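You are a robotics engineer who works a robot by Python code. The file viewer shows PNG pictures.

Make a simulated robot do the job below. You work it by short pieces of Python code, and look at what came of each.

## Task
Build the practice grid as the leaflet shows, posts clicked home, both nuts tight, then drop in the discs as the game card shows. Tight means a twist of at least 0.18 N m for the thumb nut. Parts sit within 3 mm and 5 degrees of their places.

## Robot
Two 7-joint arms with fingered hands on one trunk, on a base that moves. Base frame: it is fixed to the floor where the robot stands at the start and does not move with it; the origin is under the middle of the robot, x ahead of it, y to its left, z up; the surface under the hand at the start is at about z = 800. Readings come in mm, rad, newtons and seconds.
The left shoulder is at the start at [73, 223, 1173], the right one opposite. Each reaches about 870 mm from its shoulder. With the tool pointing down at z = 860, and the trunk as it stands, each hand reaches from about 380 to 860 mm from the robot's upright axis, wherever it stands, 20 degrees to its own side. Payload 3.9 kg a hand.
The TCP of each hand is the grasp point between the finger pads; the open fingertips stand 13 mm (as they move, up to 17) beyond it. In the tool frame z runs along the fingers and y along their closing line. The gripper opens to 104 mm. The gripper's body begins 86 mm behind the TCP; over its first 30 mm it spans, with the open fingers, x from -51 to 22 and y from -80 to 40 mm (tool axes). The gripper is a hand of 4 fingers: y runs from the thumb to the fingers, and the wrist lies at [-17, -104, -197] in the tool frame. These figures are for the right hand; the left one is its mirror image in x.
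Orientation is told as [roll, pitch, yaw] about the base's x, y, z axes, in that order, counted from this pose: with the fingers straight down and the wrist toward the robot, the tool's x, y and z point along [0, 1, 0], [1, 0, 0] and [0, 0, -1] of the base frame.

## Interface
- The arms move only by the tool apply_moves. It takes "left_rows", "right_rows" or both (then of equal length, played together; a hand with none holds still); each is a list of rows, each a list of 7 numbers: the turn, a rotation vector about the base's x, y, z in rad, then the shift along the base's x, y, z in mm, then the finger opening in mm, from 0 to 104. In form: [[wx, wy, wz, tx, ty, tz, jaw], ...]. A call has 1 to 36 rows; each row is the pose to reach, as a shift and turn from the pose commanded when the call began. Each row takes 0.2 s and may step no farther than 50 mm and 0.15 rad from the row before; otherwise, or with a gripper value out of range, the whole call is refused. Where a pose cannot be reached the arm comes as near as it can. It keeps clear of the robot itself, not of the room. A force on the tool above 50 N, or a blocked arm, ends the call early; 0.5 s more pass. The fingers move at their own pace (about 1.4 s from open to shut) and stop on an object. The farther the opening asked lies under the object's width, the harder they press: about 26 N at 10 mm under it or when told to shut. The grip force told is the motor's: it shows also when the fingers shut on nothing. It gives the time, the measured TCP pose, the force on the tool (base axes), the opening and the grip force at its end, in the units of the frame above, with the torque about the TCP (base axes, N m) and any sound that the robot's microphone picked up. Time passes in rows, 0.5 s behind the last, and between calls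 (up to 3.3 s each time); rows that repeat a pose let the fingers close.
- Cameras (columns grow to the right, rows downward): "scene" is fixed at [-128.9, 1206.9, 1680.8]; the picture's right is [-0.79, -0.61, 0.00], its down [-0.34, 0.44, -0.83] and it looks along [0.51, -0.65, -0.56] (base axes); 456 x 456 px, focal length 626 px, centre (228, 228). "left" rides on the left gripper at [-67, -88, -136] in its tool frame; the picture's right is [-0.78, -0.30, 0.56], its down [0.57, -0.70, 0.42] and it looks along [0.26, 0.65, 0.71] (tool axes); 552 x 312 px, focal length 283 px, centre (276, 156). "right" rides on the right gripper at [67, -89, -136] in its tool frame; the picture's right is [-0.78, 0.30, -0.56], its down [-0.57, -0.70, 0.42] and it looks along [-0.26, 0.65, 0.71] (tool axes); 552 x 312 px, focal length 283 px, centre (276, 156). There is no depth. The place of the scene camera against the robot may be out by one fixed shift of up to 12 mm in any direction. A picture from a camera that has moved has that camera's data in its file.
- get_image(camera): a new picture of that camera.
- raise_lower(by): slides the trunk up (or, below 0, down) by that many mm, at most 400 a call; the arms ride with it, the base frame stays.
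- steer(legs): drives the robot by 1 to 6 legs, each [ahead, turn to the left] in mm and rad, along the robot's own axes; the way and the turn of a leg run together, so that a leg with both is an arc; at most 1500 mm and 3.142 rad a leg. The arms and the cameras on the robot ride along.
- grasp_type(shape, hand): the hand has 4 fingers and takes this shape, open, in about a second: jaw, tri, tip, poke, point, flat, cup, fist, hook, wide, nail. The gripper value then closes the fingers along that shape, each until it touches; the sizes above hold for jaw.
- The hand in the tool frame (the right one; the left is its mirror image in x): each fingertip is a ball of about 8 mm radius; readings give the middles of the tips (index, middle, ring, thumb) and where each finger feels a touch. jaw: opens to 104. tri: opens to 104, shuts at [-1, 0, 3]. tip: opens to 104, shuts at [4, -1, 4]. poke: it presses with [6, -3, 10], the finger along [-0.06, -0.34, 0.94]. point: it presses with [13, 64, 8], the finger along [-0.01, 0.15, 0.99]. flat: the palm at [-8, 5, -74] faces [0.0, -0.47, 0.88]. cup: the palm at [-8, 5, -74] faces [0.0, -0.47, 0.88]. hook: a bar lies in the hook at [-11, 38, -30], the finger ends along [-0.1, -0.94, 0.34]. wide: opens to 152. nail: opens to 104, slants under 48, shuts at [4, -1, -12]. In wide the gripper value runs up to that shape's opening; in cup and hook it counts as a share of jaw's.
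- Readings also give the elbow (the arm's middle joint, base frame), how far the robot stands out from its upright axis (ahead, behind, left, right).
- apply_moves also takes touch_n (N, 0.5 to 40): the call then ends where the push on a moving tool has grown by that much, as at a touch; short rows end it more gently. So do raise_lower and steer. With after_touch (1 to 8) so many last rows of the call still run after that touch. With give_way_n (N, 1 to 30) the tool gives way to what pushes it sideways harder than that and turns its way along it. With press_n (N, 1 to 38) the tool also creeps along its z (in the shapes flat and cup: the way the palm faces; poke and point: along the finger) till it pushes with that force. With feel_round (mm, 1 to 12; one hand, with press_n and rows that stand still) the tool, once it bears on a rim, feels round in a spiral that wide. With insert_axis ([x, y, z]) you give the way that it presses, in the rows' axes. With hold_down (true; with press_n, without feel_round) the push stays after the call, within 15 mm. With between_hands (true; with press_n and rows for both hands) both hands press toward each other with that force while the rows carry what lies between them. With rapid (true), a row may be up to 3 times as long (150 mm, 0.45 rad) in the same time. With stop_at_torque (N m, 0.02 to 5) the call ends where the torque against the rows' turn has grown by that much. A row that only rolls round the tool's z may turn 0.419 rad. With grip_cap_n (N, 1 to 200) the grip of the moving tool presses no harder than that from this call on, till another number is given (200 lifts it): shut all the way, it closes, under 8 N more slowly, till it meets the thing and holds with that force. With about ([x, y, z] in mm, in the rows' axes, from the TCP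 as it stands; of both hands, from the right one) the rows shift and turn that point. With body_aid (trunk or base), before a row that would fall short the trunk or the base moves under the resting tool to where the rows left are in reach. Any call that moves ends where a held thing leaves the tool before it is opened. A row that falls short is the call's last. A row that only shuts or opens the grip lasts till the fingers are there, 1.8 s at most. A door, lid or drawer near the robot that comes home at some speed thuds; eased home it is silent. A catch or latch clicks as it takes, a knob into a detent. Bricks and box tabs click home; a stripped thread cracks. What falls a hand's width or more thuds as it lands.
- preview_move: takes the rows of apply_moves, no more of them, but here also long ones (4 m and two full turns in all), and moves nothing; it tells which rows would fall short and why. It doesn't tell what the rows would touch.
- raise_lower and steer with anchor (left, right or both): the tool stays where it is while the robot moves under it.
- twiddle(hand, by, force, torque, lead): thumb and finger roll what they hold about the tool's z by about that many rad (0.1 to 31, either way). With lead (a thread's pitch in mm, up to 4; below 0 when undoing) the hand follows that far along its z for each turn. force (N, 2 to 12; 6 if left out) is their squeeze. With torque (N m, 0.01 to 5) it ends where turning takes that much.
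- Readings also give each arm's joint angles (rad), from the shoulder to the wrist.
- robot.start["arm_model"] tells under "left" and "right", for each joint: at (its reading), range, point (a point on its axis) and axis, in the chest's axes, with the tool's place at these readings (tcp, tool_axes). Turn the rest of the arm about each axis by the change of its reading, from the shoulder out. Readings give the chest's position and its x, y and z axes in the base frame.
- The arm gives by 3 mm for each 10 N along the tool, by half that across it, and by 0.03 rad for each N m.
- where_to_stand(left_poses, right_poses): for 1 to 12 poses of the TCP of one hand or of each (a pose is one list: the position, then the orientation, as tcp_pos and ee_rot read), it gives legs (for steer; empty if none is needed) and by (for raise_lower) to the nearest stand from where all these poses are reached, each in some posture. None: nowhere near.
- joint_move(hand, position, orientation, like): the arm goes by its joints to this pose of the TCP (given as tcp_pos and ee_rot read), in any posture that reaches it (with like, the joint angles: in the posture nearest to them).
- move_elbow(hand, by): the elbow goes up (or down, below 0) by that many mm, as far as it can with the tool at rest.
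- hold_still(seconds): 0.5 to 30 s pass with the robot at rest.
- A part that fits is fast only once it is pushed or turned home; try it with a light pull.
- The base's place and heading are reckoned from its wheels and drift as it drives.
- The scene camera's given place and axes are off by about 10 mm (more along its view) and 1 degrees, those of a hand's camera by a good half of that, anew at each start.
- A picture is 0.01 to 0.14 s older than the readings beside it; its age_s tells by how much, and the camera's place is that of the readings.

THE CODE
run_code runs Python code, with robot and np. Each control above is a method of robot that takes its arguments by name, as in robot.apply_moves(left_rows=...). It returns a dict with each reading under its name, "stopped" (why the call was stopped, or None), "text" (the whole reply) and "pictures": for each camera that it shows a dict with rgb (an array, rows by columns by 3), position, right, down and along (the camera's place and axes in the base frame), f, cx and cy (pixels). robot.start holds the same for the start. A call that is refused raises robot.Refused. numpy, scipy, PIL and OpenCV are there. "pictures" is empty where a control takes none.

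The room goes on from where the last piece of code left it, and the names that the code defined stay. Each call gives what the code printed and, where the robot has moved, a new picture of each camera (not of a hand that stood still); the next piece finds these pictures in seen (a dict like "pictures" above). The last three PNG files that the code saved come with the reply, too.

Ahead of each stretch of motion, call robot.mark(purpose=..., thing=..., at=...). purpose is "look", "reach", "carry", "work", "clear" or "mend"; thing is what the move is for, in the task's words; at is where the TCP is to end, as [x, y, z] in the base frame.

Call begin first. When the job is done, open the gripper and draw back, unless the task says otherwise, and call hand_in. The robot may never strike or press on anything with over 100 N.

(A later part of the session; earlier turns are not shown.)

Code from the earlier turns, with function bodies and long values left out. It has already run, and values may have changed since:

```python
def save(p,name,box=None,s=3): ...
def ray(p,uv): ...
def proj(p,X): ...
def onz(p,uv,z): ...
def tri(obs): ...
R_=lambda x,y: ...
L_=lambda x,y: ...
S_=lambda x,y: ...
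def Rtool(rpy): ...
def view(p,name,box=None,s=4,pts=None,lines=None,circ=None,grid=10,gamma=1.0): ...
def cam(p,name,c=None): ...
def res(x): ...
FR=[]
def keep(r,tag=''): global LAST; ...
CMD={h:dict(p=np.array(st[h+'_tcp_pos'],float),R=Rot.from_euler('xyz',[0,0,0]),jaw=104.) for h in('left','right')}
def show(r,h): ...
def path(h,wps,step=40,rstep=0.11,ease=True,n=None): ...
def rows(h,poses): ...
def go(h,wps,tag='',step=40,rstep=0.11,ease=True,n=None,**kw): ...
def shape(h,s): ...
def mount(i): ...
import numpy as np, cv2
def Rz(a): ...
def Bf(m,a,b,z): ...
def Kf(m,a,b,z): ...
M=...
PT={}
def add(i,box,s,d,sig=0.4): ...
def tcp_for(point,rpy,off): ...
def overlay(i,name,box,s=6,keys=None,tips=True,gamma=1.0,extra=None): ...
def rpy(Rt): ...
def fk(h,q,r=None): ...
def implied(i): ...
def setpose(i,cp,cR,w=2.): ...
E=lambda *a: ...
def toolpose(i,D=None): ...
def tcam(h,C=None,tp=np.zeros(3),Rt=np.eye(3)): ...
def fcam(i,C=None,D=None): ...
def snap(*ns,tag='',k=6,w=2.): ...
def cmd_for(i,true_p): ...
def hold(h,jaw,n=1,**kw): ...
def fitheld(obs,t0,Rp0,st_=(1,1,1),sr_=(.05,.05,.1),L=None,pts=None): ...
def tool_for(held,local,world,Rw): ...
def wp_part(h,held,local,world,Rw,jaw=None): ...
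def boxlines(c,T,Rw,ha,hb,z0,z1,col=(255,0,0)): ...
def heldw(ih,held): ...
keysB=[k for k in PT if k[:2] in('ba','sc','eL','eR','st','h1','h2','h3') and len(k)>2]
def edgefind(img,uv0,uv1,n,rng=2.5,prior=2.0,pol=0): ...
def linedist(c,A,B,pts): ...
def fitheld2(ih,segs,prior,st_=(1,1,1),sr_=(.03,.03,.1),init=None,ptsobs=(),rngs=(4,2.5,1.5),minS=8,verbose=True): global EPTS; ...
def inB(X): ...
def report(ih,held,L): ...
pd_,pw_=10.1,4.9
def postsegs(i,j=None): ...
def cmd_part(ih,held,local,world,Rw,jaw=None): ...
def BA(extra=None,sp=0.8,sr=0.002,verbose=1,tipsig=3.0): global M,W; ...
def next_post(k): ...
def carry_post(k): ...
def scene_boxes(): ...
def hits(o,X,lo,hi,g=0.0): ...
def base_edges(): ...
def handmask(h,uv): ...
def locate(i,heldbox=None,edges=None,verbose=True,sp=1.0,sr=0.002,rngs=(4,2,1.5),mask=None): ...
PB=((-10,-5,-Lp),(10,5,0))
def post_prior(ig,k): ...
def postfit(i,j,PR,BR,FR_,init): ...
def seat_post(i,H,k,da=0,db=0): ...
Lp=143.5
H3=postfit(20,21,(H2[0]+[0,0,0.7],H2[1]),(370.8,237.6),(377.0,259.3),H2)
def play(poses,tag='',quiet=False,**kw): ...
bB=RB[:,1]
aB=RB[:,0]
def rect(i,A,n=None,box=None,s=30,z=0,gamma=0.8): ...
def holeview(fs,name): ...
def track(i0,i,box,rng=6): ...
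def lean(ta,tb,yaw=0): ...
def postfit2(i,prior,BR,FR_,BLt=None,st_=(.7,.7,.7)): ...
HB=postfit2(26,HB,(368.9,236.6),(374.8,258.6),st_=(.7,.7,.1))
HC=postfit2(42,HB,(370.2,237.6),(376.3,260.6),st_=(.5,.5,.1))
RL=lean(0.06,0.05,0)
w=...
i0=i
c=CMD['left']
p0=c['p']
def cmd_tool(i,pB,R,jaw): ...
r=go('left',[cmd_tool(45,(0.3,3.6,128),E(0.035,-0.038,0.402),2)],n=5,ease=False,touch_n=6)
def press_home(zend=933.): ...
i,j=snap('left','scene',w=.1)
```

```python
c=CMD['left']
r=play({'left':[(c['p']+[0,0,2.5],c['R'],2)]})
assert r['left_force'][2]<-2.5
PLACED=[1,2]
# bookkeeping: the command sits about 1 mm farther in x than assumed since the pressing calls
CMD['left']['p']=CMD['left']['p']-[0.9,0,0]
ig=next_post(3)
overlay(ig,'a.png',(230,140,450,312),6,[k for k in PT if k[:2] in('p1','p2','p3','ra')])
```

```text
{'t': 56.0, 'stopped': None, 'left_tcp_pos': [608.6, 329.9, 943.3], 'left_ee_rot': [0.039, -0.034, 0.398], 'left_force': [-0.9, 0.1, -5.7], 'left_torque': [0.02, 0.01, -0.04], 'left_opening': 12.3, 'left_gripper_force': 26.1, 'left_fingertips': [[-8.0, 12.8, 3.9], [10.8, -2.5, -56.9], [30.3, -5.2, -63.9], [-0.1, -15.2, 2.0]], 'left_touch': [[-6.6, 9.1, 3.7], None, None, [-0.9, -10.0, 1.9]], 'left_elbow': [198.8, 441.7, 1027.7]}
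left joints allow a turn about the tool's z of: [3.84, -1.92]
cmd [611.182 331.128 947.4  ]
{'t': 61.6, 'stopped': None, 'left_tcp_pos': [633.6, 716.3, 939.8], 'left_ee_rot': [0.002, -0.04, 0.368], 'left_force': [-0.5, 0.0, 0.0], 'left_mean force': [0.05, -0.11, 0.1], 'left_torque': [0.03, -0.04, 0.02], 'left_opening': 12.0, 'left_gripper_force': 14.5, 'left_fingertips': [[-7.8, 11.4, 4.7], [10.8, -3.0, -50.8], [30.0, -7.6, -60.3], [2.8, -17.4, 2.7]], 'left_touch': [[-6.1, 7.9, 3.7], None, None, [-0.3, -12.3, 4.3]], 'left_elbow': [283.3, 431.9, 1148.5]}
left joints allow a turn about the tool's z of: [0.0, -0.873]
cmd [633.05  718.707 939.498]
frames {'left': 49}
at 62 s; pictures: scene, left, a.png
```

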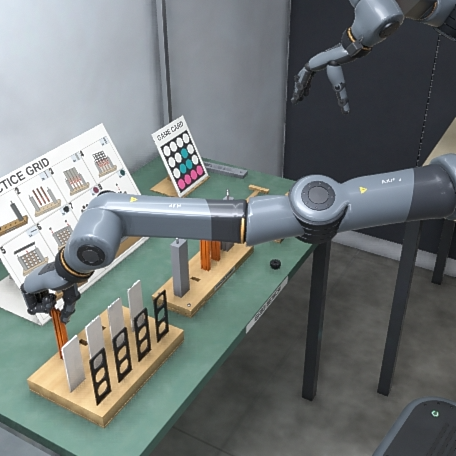

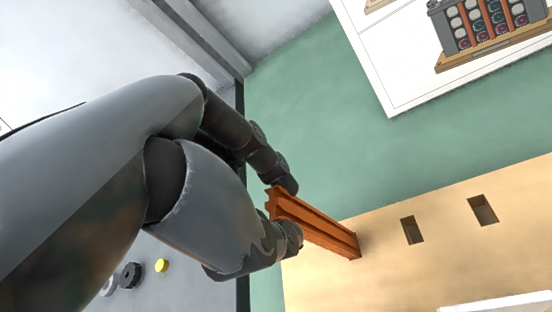

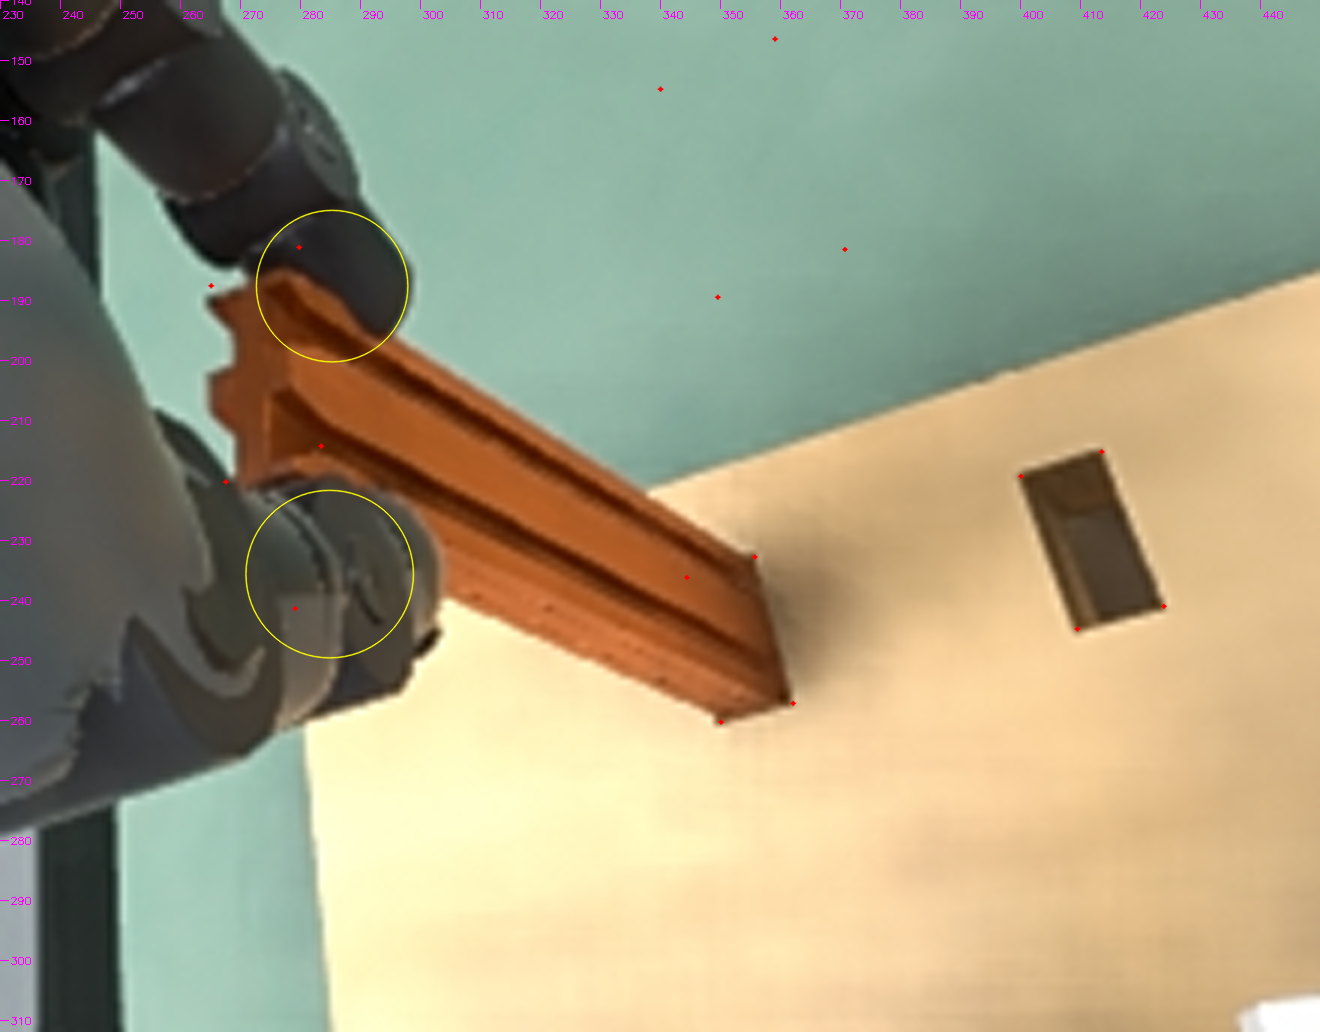

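```python
H=(HC[0]+[0,-1.3,0],HC[1]);RB=Rz(M['Bpsi']);aB,bB=RB[:,0],RB[:,1];RL=lean(0.06,0.05,0);b=M['p']
c=CMD['left']
ps=path('left',[(c['p']+[0,0,42],None,2)],step=14,ease=False)
w=[wp_part('left',H,(0,0,-Lp),Bf(M,*x),R_w,2) for x,R_w in(((45,220,58),RB),((42,105,55),RB),((22,b+8,38),lean(.03,.03)),((6,b+4,18),RL),((2.5,b+2.2,7),RL))]
sv=dict(CMD['left']);CMD['left']=dict(p=ps[-1][0],R=ps[-1][1],jaw=2)
ps+=path('left',[(c['p']+[0,0,60],None,2)]+w,step=38);CMD['left']=sv
robot.mark(purpose='carry',thing='third post',at=w[-1][0].tolist())
play({'left':ps})
i,j=snap('left','scene');locate(i,(H,)+PB);report(i,H,Lp)
overlay(i,'a.png',(345,225,395,275),20,keysB,extra=boxlines(fcam(i),*heldw(i,H),pd_,pw_,0,-Lp,(0,0,255)))
print(track(24,i,(261,183,282,208),4),track(24,i,(345,238,369,256),8))
```

```text
{'t': 65.4, 'stopped': None, 'left_tcp_pos': [600.0, 369.4, 962.8], 'left_ee_rot': [0.07, -0.105, 0.389], 'left_force': [0.1, 0.2, -0.2], 'left_torque': [-0.02, 0.0, -0.01], 'left_opening': 10.1, 'left_gripper_force': 26.0, 'left_fingertips': [[-7.8, 11.4, 4.7], [10.7, -1.4, -57.2], [29.9, -4.3, -65.0], [-0.5, -17.2, 3.0]], 'left_touch': [[-7.0, 7.8, 3.6], None, None, [-1.9, -12.3, 3.4]], 'left_elbow': [179.1, 464.7, 1050.4]}
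left joints allow a turn about the tool's z of: [3.84, -0.873]
cmd [601.547 370.434 963.453]
frames {'left': 50, 'scene': 51}
locate 50 [ 0.4 -2.1 -0.5 -1.1 -0.8  1.6] true-cmd [-2.9 -1.3  1.2] [(16, -0.3), (5, 0.2), (15, 0.1), (1, -0.1), (5, -0.6), (11, -0.0), (7, 0.1), (9, -0.1), (22, -0.2)]
top in B [ -7.701  37.676 151.564] foot in B [ 1.113 44.72   8.509] tilt deg (about a,b,z) [ 2.817 -3.522 -0.04 ]
(np.float64(1.2), np.float64(1.6)) (np.float64(0.8), np.float64(1.6))
at 65 s; pictures: scene, left, a.png
```

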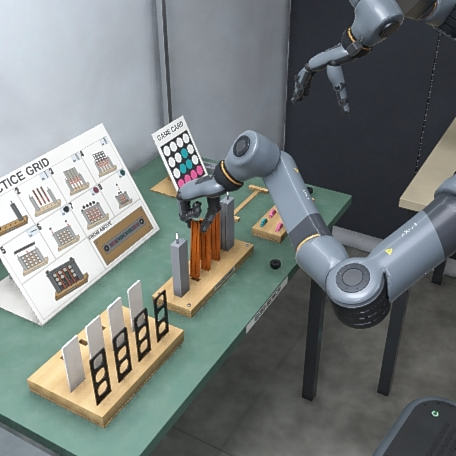

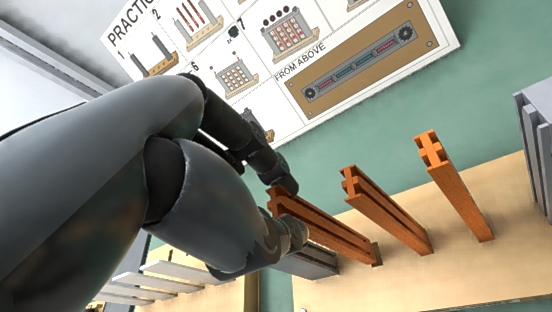

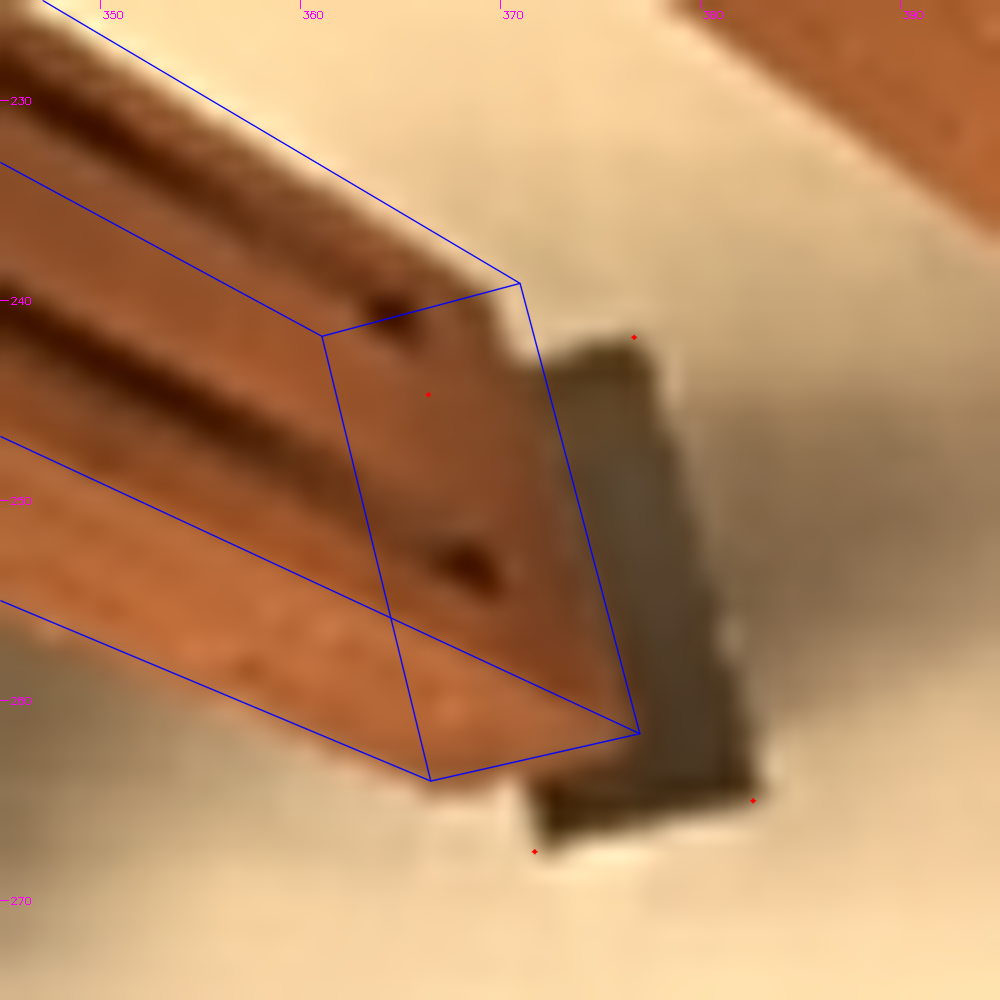

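```python
H=postfit2(50,H,(369.6,239.6),(376.3,262.4),st_=(.5,.5,.1));report(50,H,Lp)
w=[cmd_part(50,H,(0,0,-Lp),Bf(M,1.9,b+1.5,z),RL,2) for z in (4,1.5,0.3)]
r=play({'left':w})
c=CMD['left'];p0=c['p']
r=play({'left':[(p0-f*(4.2*aB+3.8*bB),c['R'],2) for f in (0,0,.15,.3,.45,.6,.75,.9,1,1)]},press_n=1.5)
i,j=snap('left','scene',w=.1);locate(i,(H,)+PB);report(i,H,Lp)
holeview([(13,1,0),(45,2,0),(i,3,0)],'b.png')
```

```text
held fit [-0.047  0.009  0.003] [0.428 0.137 1.726] res [ 0.3  1.  -0.3 -0.9]
top in B [ -7.748  37.684 151.565] foot in B [ 0.707 45.796  8.544] tilt deg (about a,b,z) [ 3.192 -3.428  1.702]
{'t': 66.2, 'stopped': None, 'left_tcp_pos': [603.2, 370.1, 955.3], 'left_ee_rot': [0.067, -0.106, 0.365], 'left_force': [-0.6, 0.6, 3.8], 'left_torque': [0.0, 0.03, -0.02], 'left_opening': 10.2, 'left_gripper_force': 25.7, 'left_fingertips': [[-7.8, 11.4, 4.7], [10.7, -1.4, -57.2], [29.9, -4.3, -65.0], [-0.5, -17.2, 3.0]], 'left_touch': [[-7.3, 8.0, 4.1], None, None, [-1.9, -11.7, 2.5]], 'left_elbow': [176.0, 462.7, 1047.1]}
left joints allow a turn about the tool's z of: [3.84, -0.873]
cmd [602.714 370.661 955.226]
{'t': 68.3, 'stopped': None, 'left_tcp_pos': [598.5, 365.9, 955.8], 'left_ee_rot': [0.067, -0.106, 0.365], 'left_force': [0.5, -0.1, 1.0], 'left_torque': [0.02, -0.04, -0.03], 'left_opening': 10.1, 'left_gripper_force': 25.7, 'left_fingertips': [[-7.8, 11.4, 4.7], [10.7, -1.4, -57.2], [29.9, -4.3, -65.0], [1.3, -17.2, 3.4]], 'left_touch': [[-7.1, 7.8, 3.8], None, None, [-1.1, -12.4, 3.1]], 'left_elbow': [176.6, 463.1, 1047.0]}
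left joints allow a turn about the tool's z of: [3.84, -0.873]
cmd [600.  366.1 956.1]
frames {'left': 52, 'scene': 53}
locate 52 [ 1.3 -0.   0.9 -0.1 -1.   0.6] true-cmd [-2.2 -0.6  1. ] [(15, -0.2), (5, -0.1), (14, 0.4), (8, 0.1), (5, -0.1), (12, -0.9), (6, 0.7), (16, -0.1), (2, 0.6)]
top in B [ -9.177  34.277 143.975] foot in B [-0.723 41.957  0.93 ] tilt deg (about a,b,z) [ 3.061 -3.387  0.312]
at 68 s; pictures: scene, left, b.png
```

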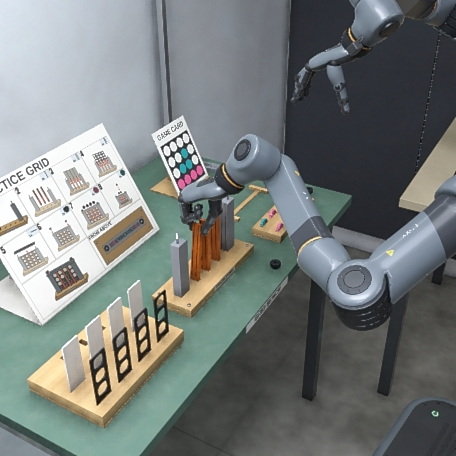

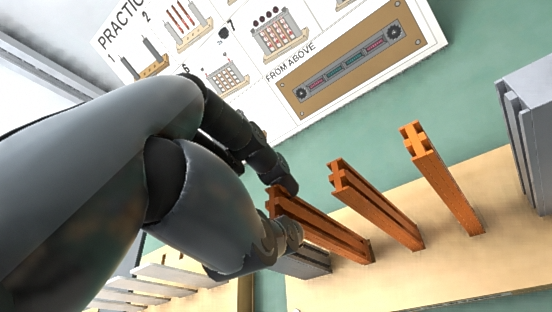

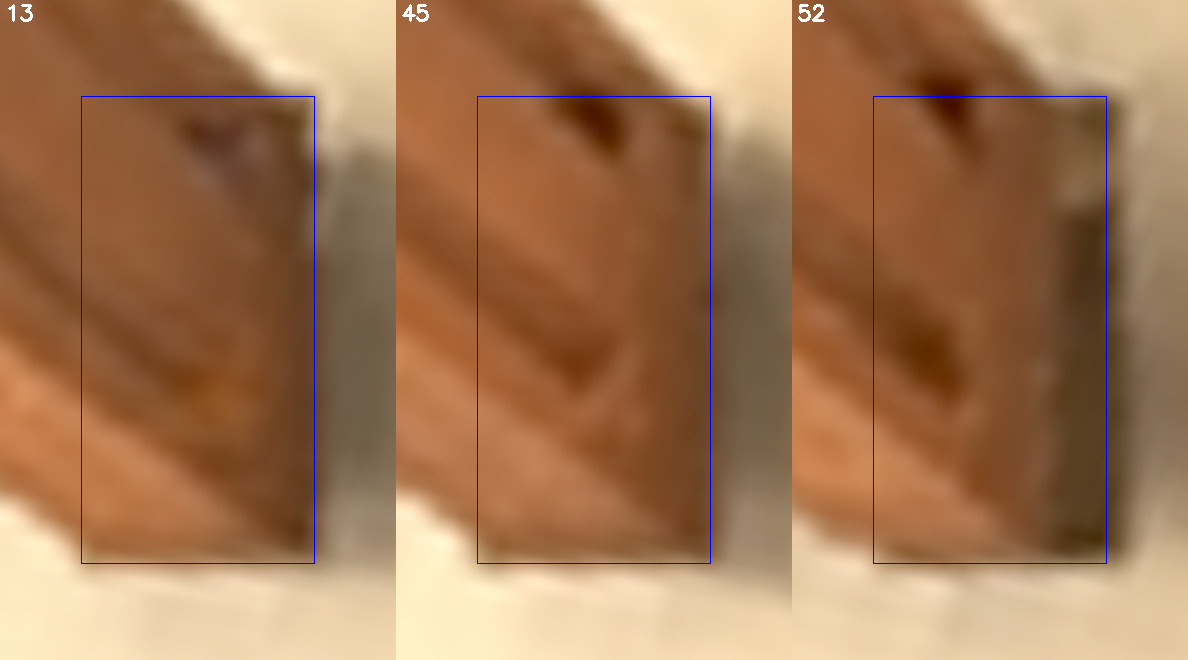

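```python
c=CMD['left'];p0=c['p']
r=play({'left':[(p0+[0,0,1.2],c['R'],2)]+[(p0+[0,0,1.2]-f*3.3*bB,c['R'],2) for f in (.3,.65,1)]})
i,j=snap('left','scene',w=.1);locate(i,(H,)+PB);report(i,H,Lp)
holeview([(45,2,0),(52,3,0),(i,3,0)],'b.png')
```

```text
{'t': 69.6, 'stopped': None, 'left_tcp_pos': [598.8, 362.5, 957.0], 'left_ee_rot': [0.071, -0.104, 0.366], 'left_force': [-1.1, -0.1, 1.4], 'left_torque': [0.0, -0.01, 0.01], 'left_opening': 10.1, 'left_gripper_force': 26.9, 'left_fingertips': [[-7.8, 11.4, 4.7], [10.7, -1.4, -57.2], [29.9, -4.3, -65.0], [0.1, -16.9, 3.1]], 'left_touch': [[-7.4, 8.3, 4.7], None, None, [-0.9, -11.5, 3.7]], 'left_elbow': [176.9, 463.8, 1043.5]}
left joints allow a turn about the tool's z of: [3.84, -0.873]
cmd [600.444 362.83  957.3  ]
frames {'left': 54, 'scene': 55}
locate 54 [ 1.   0.1  1.   0.  -0.5  0.6] true-cmd [-1.8 -0.6  0.6] [(13, -0.3), (4, -0.2), (14, 0.4), (7, 0.1), (5, -0.0), (12, -0.9), (9, 0.7), (16, -0.2), (4, 0.4)]
top in B [ -8.751  30.998 144.872] foot in B [-0.469 38.731  1.82 ] tilt deg (about a,b,z) [ 3.082 -3.318  0.301]
at 70 s; pictures: scene, left, b.png
```

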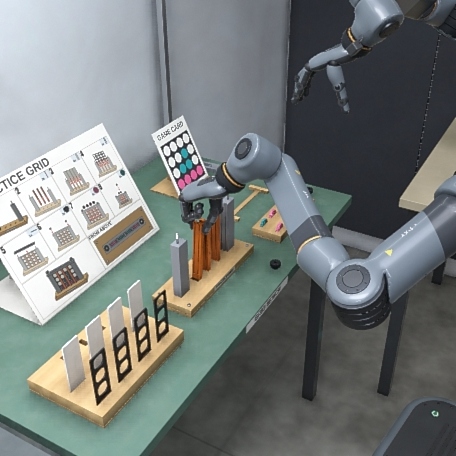

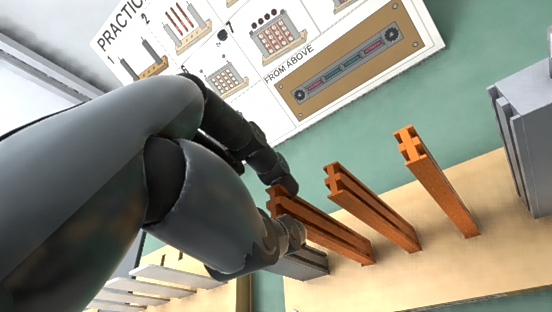

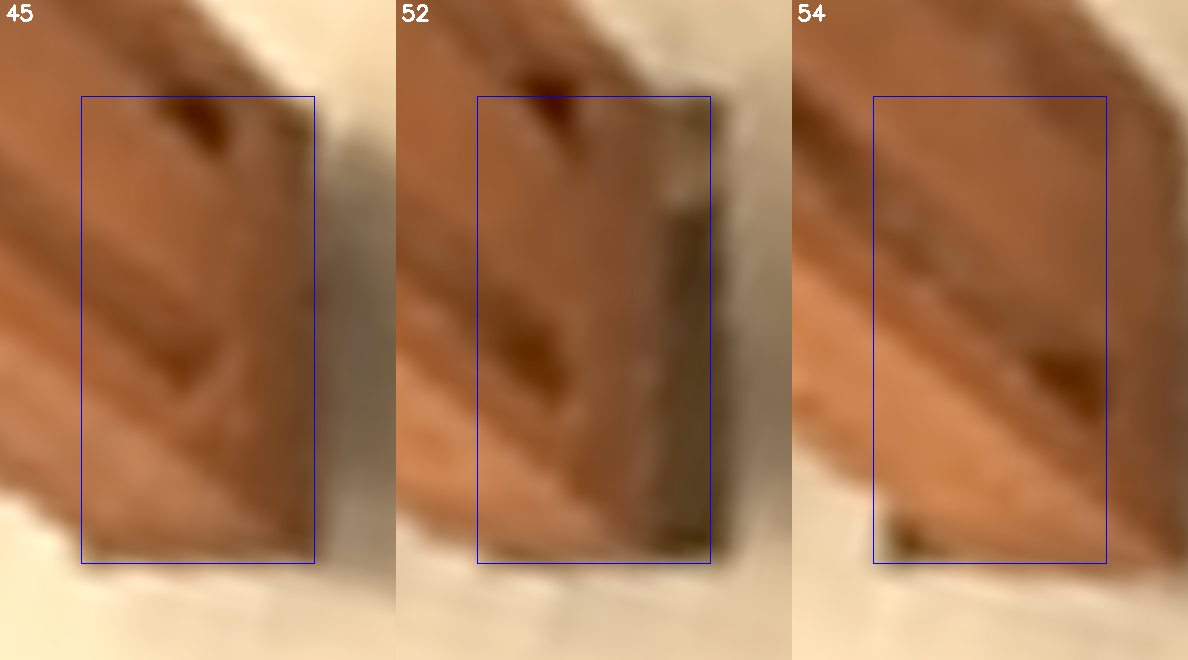

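```python
c=CMD['left'];p0=c['p']+4.9*bB+1.6*aB
r=play({'left':[(c['p']+[0,0,2.5],c['R'],2),(p0+[0,0,2.5],c['R'],2),(p0+[0,0,0.5],c['R'],2),(p0+[0,0,-0.7],c['R'],2)]})
i0=snap('left',w=.1);locate(i0,(H,)+PB);report(i0,H,Lp)
holeview([(45,2,0),(54,3,0),(i0,3,0)],'b.png')
```

```text
{'t': 70.5, 'stopped': None, 'left_tcp_pos': [599.7, 367.6, 957.9], 'left_ee_rot': [0.071, -0.104, 0.366], 'left_force': [0.1, 0.4, -0.4], 'left_torque': [-0.02, -0.01, 0.02], 'left_opening': 10.1, 'left_gripper_force': 25.2, 'left_fingertips': [[-7.8, 11.4, 4.7], [10.7, -1.4, -57.2], [29.9, -4.3, -65.0], [0.1, -16.9, 3.1]], 'left_touch': [[-7.4, 7.9, 3.9], None, None, [-0.7, -11.5, 3.1]], 'left_elbow': [175.2, 462.5, 1044.9]}
left joints allow a turn about the tool's z of: [3.84, -0.873]
cmd [601.37  367.901 956.6  ]
frames {'left': 56}
locate 56 [ 1.2 -0.1 -0.7 -1.2 -0.3  0.3] true-cmd [-3.3  0.7  1.6] [(17, -0.2), (5, 0.2), (14, 0.1), (6, -0.7), (10, -0.0), (7, -0.0), (13, -0.6), (2, 1.1), (16, -0.3)]
top in B [ -8.405  37.312 145.167] foot in B [-0.201 45.237  2.121] tilt deg (about a,b,z) [ 3.161 -3.286  0.242]
at 71 s; pictures: scene, left, b.png
```

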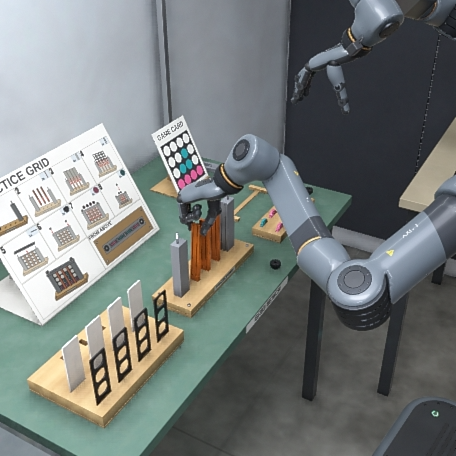

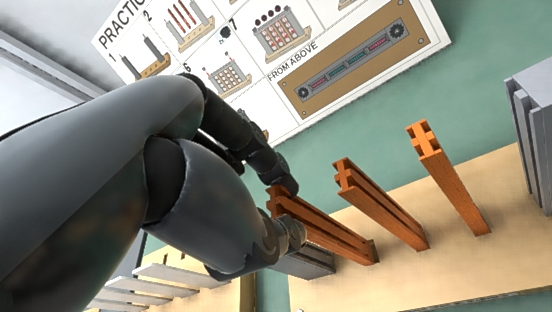

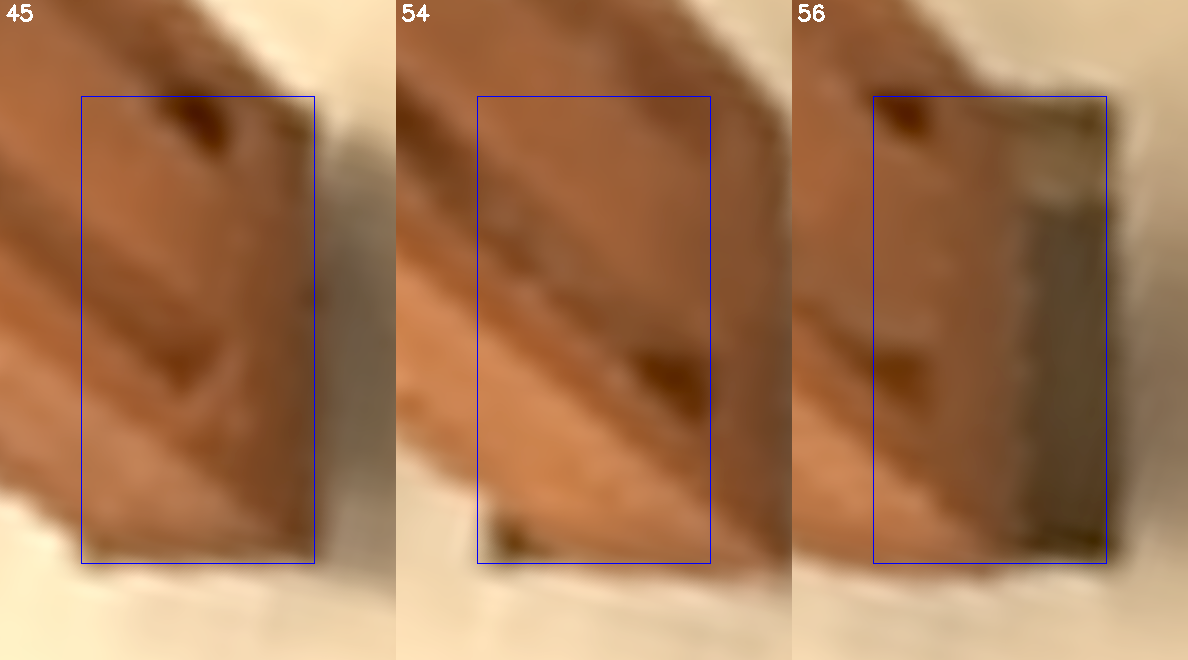

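```python
c=CMD['left'];p0=c['p']-2.0*bB+3.0*aB
r=play({'left':[(c['p']+[0,0,1],c['R'],2),(p0+[0,0,1],c['R'],2),(p0+[0,0,0],c['R'],2),(p0+[0,0,-1.0],c['R'],2)]})
i0=snap('left',w=.1);locate(i0,(H,)+PB);report(i0,H,Lp)
holeview([(45,2,0),(56,3,0),(i0,3,0)],'b.png')
```

```text
{'t': 71.6, 'stopped': None, 'left_tcp_pos': [601.8, 365.1, 955.4], 'left_ee_rot': [0.071, -0.105, 0.366], 'left_force': [-0.1, -0.9, 0.7], 'left_torque': [-0.03, -0.02, 0.0], 'left_opening': 10.1, 'left_gripper_force': 26.2, 'left_fingertips': [[-7.8, 11.4, 4.7], [10.7, -1.4, -57.2], [29.9, -4.3, -65.0], [0.7, -17.2, 3.4]], 'left_touch': [[-7.1, 7.8, 4.0], None, None, [-0.7, -12.2, 2.9]], 'left_elbow': [180.5, 461.1, 1043.5]}
left joints allow a turn about the tool's z of: [3.84, -0.873]
cmd [604.612 366.322 955.6  ]
frames {'left': 57}
locate 57 [ 0.5 -0.3  0.5  0.3 -0.2  1.1] true-cmd [-2.4 -0.7  1.6] [(13, -0.3), (5, -0.1), (13, 0.3), (1, -0.1), (8, 0.2), (6, -0.1), (13, -0.8), (4, 0.9), (15, -0.1), (1, 0.6)]
top in B [ -4.741  33.777 144.073] foot in B [ 3.523 41.64   1.027] tilt deg (about a,b,z) [ 3.133 -3.312  0.314]
at 72 s; pictures: scene, left, b.png
```

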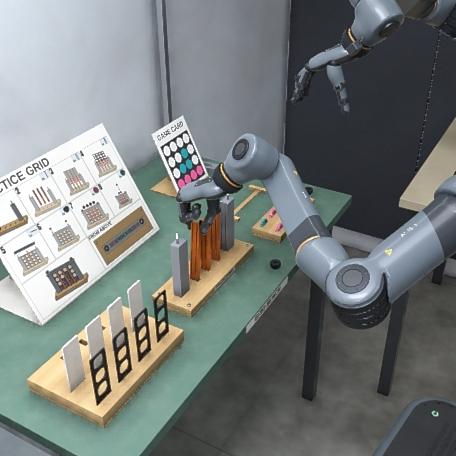

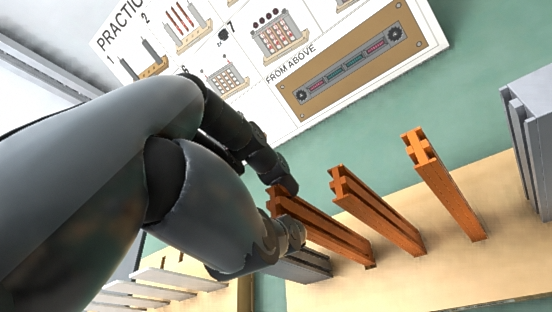

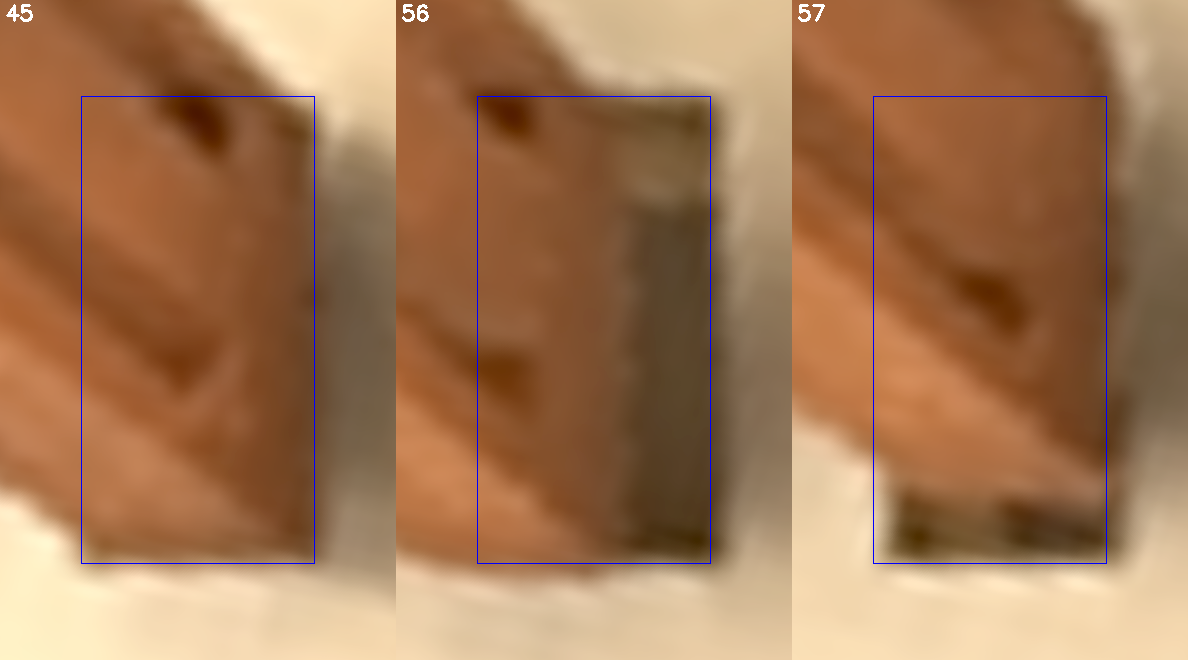

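```python
c=CMD['left'];p0=c['p']
seq=[(0,0.8),(0,1.3),(-0.5,1.3),(-1.2,0.8),(-2,0),(-2.8,-0.8),(-3.6,-1.5),(-4.4,-2),(-5,-2),(-5,-2),(-5,-2)]
r=play({'left':[(p0+a*aB+b_*bB,c['R'],2) for a,b_ in seq]},press_n=1.2)
i0=snap('left',w=.1);locate(i0,(H,)+PB);report(i0,H,Lp)
holeview([(45,2,0),(57,3,0),(i0,3,0)],'b.png')
```

```text
{'t': 74.0, 'stopped': None, 'left_tcp_pos': [598.6, 362.7, 952.7], 'left_ee_rot': [0.071, -0.104, 0.366], 'left_force': [0.4, -0.3, -0.8], 'left_mean force': [0.5, 0.51, 0.1], 'left_torque': [-0.03, -0.02, 0.0], 'left_opening': 10.1, 'left_gripper_force': 25.5, 'left_fingertips': [[-7.8, 11.4, 4.7], [10.7, -1.4, -57.2], [29.9, -4.3, -65.0], [-0.1, -16.6, 2.7]], 'left_touch': [[-7.3, 8.0, 4.0], None, None, [-2.8, -11.7, 2.9]], 'left_elbow': [175.1, 463.2, 1044.3]}
left joints allow a turn about the tool's z of: [3.84, -0.873]
cmd [600.1 362.9 953. ]
frames {'left': 58}
locate 58 [ 0.6 -0.2  0.7  0.2 -1.   1.2] true-cmd [-2.5 -0.2  1.8] [(14, -0.3), (5, -0.1), (15, 0.4), (7, 0.1), (4, -0.1), (12, -0.9), (10, 0.6), (17, -0.2), (4, 0.4)]
top in B [ -9.741  31.524 141.719] foot in B [-1.436 39.462 -1.32 ] tilt deg (about a,b,z) [ 3.163 -3.329  0.348]
at 74 s; pictures: scene, left, b.png
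```

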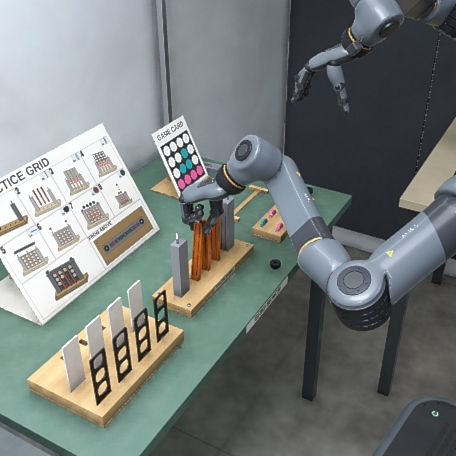

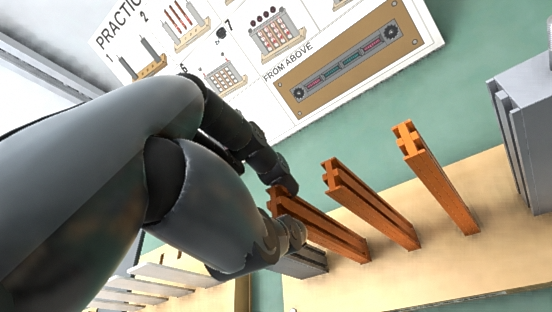

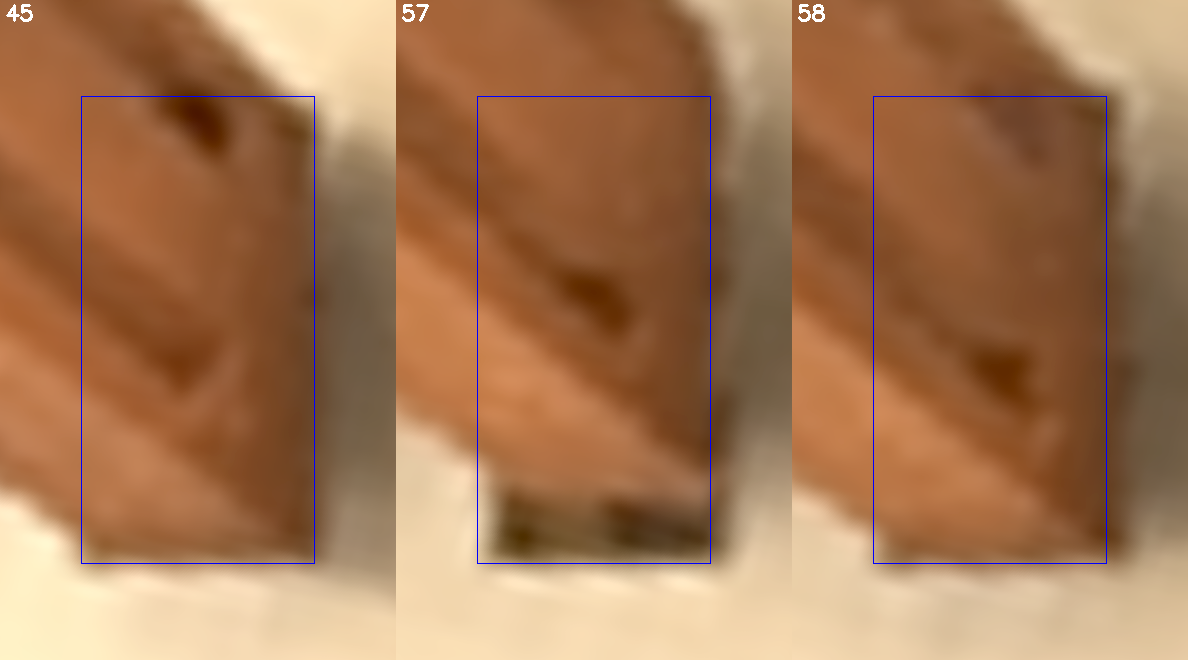

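```python
c=CMD['left']
tg=c['p']+9.3*aB+11.0*bB+[0,0,-4]
robot.mark(purpose='work',thing='third post',at=(tg+[0,0,-8]).tolist())
r=go('left',[(tg,E(0.033,-0.04,0.385),2)],n=5,ease=False,touch_n=6)
def press_home(zend=933.):
    c=CMD['left']
    z=np.arange(c['p'][2]-2,zend,-2.)
    r=play({'left':[(np.r_[c['p'][:2],zz],c['R'],2) for zz in z]},touch_n=18)
    if 'heard' not in r['text']: return False
    c=CMD['left'];z0=r['left_tcp_pos'][2]
    r=play({'left':[(np.r_[c['p'][:2],zz],c['R'],2) for zz in np.linspace(c['p'][2],z0+7,5)[1:]]})
    return True
if not r['stopped']: print(press_home(932))
i,j=snap('left','scene',w=.1)
overlay(i,'a.png',(255,100,552,312),4,keysB)
```

```text
{'t': 75.4, 'stopped': None, 'left_tcp_pos': [606.3, 375.0, 950.3], 'left_ee_rot': [0.033, -0.043, 0.38], 'left_force': [-0.7, -0.1, -0.2], 'left_torque': [0.01, 0.02, 0.0], 'left_opening': 10.1, 'left_gripper_force': 25.4, 'left_fingertips': [[-7.8, 11.4, 4.7], [10.7, -1.4, -57.2], [29.9, -4.3, -65.0], [-0.1, -16.6, 2.7]], 'left_touch': [[-7.3, 8.1, 3.7], None, None, [-0.8, -12.3, 3.2]], 'left_elbow': [182.5, 463.4, 1045.7]}
left joints allow a turn about the tool's z of: [3.665, -2.094]
cmd [607.836 375.051 949.   ]
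{'t': 77.4, 'stopped': None, 'left_tcp_pos': [606.0, 374.2, 941.1], 'left_ee_rot': [0.031, -0.054, 0.381], 'left_force': [-1.3, -2.2, 10.4], 'left_torque': [-0.04, 0.02, 0.01], 'left_opening': 10.1, 'left_gripper_force': 26.0, 'left_fingertips': [[-8.3, 11.3, 4.7], [10.7, -1.4, -57.2], [29.9, -4.3, -65.0], [0.3, -16.8, 2.8]], 'left_touch': [[-6.5, 7.7, 4.5], None, None, [-0.7, -11.5, 2.8]], 'left_elbow': [178.9, 459.3, 1040.6]}
left joints allow a turn about the tool's z of: [3.665, -2.094] | heard: snap
cmd [607.836 375.051 933.   ]
{'t': 78.6, 'stopped': None, 'left_tcp_pos': [605.8, 374.4, 942.4], 'left_ee_rot': [0.034, -0.039, 0.38], 'left_force': [-0.7, -3.2, -7.7], 'left_torque': [-0.02, 0.03, 0.0], 'left_opening': 10.0, 'left_gripper_force': 26.3, 'left_fingertips': [[-8.3, 11.3, 4.7], [10.7, -1.4, -57.2], [29.9, -4.3, -65.0], [-0.5, -17.3, 3.4]], 'left_touch': [[-6.6, 7.9, 4.5], None, None, [-1.6, -12.0, 2.5]], 'left_elbow': [180.9, 460.3, 1042.6]}
left joints allow a turn about the tool's z of: [3.665, -2.094]
cmd [607.836 375.051 948.1  ]
True
frames {'left': 59, 'scene': 60}
at 79 s; pictures: scene, left, a.png
```

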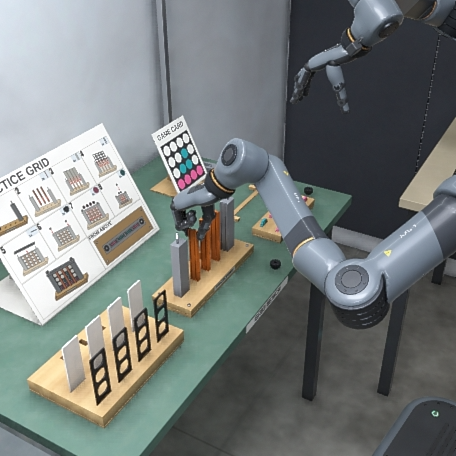

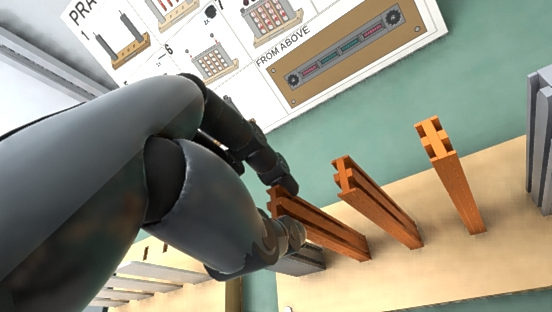

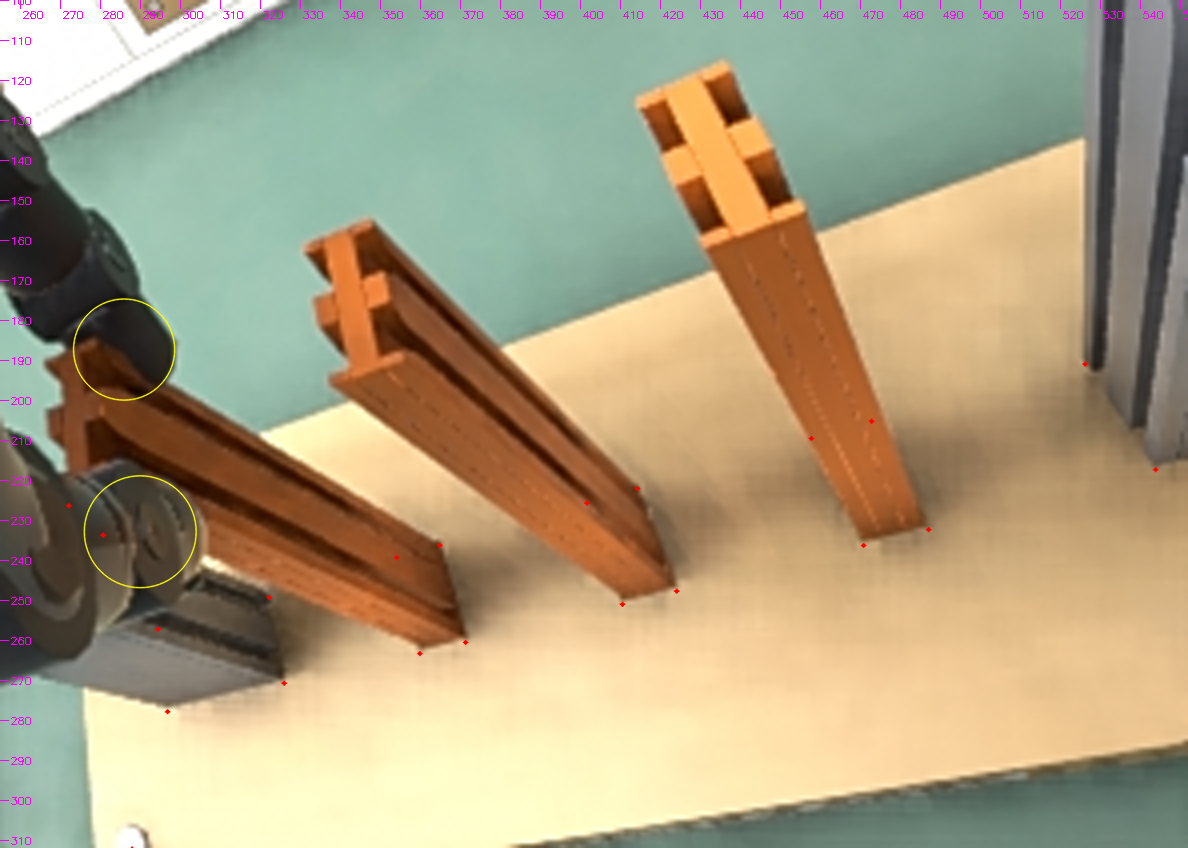

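```python
PLACED=[1,2,3]
for k in (1,2,3):
    for nm,(sa,sb) in dict(BL=(1,1),FL=(-1,1),BR=(1,-1),FR=(-1,-1)).items():
        PT['q%d'%k+nm]=lambda m,sa=sa,sb=sb,k=k:Bf(m,sa*m['qa']+m['qa%d'%k],(k-2)*m['p']+sb*m['qb']+m['qb%d'%k],m['H']+m['qz'])
M.update(qa=10,qb=5,qz=0,qa1=0,qa2=0,qa3=0,qb1=0,qb2=0,qb3=0)
c=CMD['left']
robot.mark(purpose='clear',thing='third post',at=(c['p']+[0,0,55]).tolist())
r=play({'left':[(c['p']+[0,0,-4],c['R'],36)]},quiet=True)
wt=Kf(M,M['wa'],M['wb'],M['wH']);print(wt)
robot.mark(purpose='reach',thing='first back strip',at=(wt+[0,0,-10]).tolist())
c=CMD['left']
r=go('left',[(c['p']+[0,0,40],None,36),(c['p']+[0,25,62],None,36),(wt+[0,-15,62],[0,-0.04,0.15],36)],step=36)
shape('left','tri')
i,j=snap('left','scene')
overlay(i,'a.png',(255,100,552,312),4,[k for k in PT if k[:2] in('w1','k1','eL','ra')])
view(FR[59]['p'],'b.png',(405,108,465,170),16,grid=5)
view(FR[59]['p'],'c.png',(322,148,372,204),16,grid=5)
```

```text
[586.725 566.494 934.061]
{'t': 81.8, 'stopped': None, 'left_tcp_pos': [583.2, 553.9, 995.3], 'left_ee_rot': [-0.002, -0.042, 0.149], 'left_force': [-0.4, -0.9, -0.2], 'left_torque': [-0.03, 0.03, -0.02], 'left_opening': 35.2, 'left_gripper_force': 0.1, 'left_fingertips': [[-8.5, 25.1, 4.9], [10.9, -4.3, -46.1], [29.7, -7.0, -54.3], [0.1, -27.5, 3.2]], 'left_elbow': [138.1, 492.4, 1084.2]}
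left joints allow a turn about the tool's z of: [1.396, -2.618]
cmd [586.725 551.494 996.061]
{'t': 82.7, 'stopped': None, 'left_tcp_pos': [583.3, 553.6, 995.0], 'left_ee_rot': [-0.002, -0.042, 0.151], 'left_force': [-0.2, 0.5, 0.5], 'left_torque': [0.02, -0.03, 0.01], 'left_opening': 102.4, 'left_gripper_force': 0.1, 'left_fingertips': [[-12.9, 58.0, 3.8], [11.3, 52.1, 4.6], [29.7, -7.0, -54.3], [0.4, -58.7, 1.6]], 'left_elbow': [138.1, 492.4, 1084.2]}

frames {'left': 61, 'scene': 62}
at 83 s; pictures: scene, left, a.png, b.png, c.png
```

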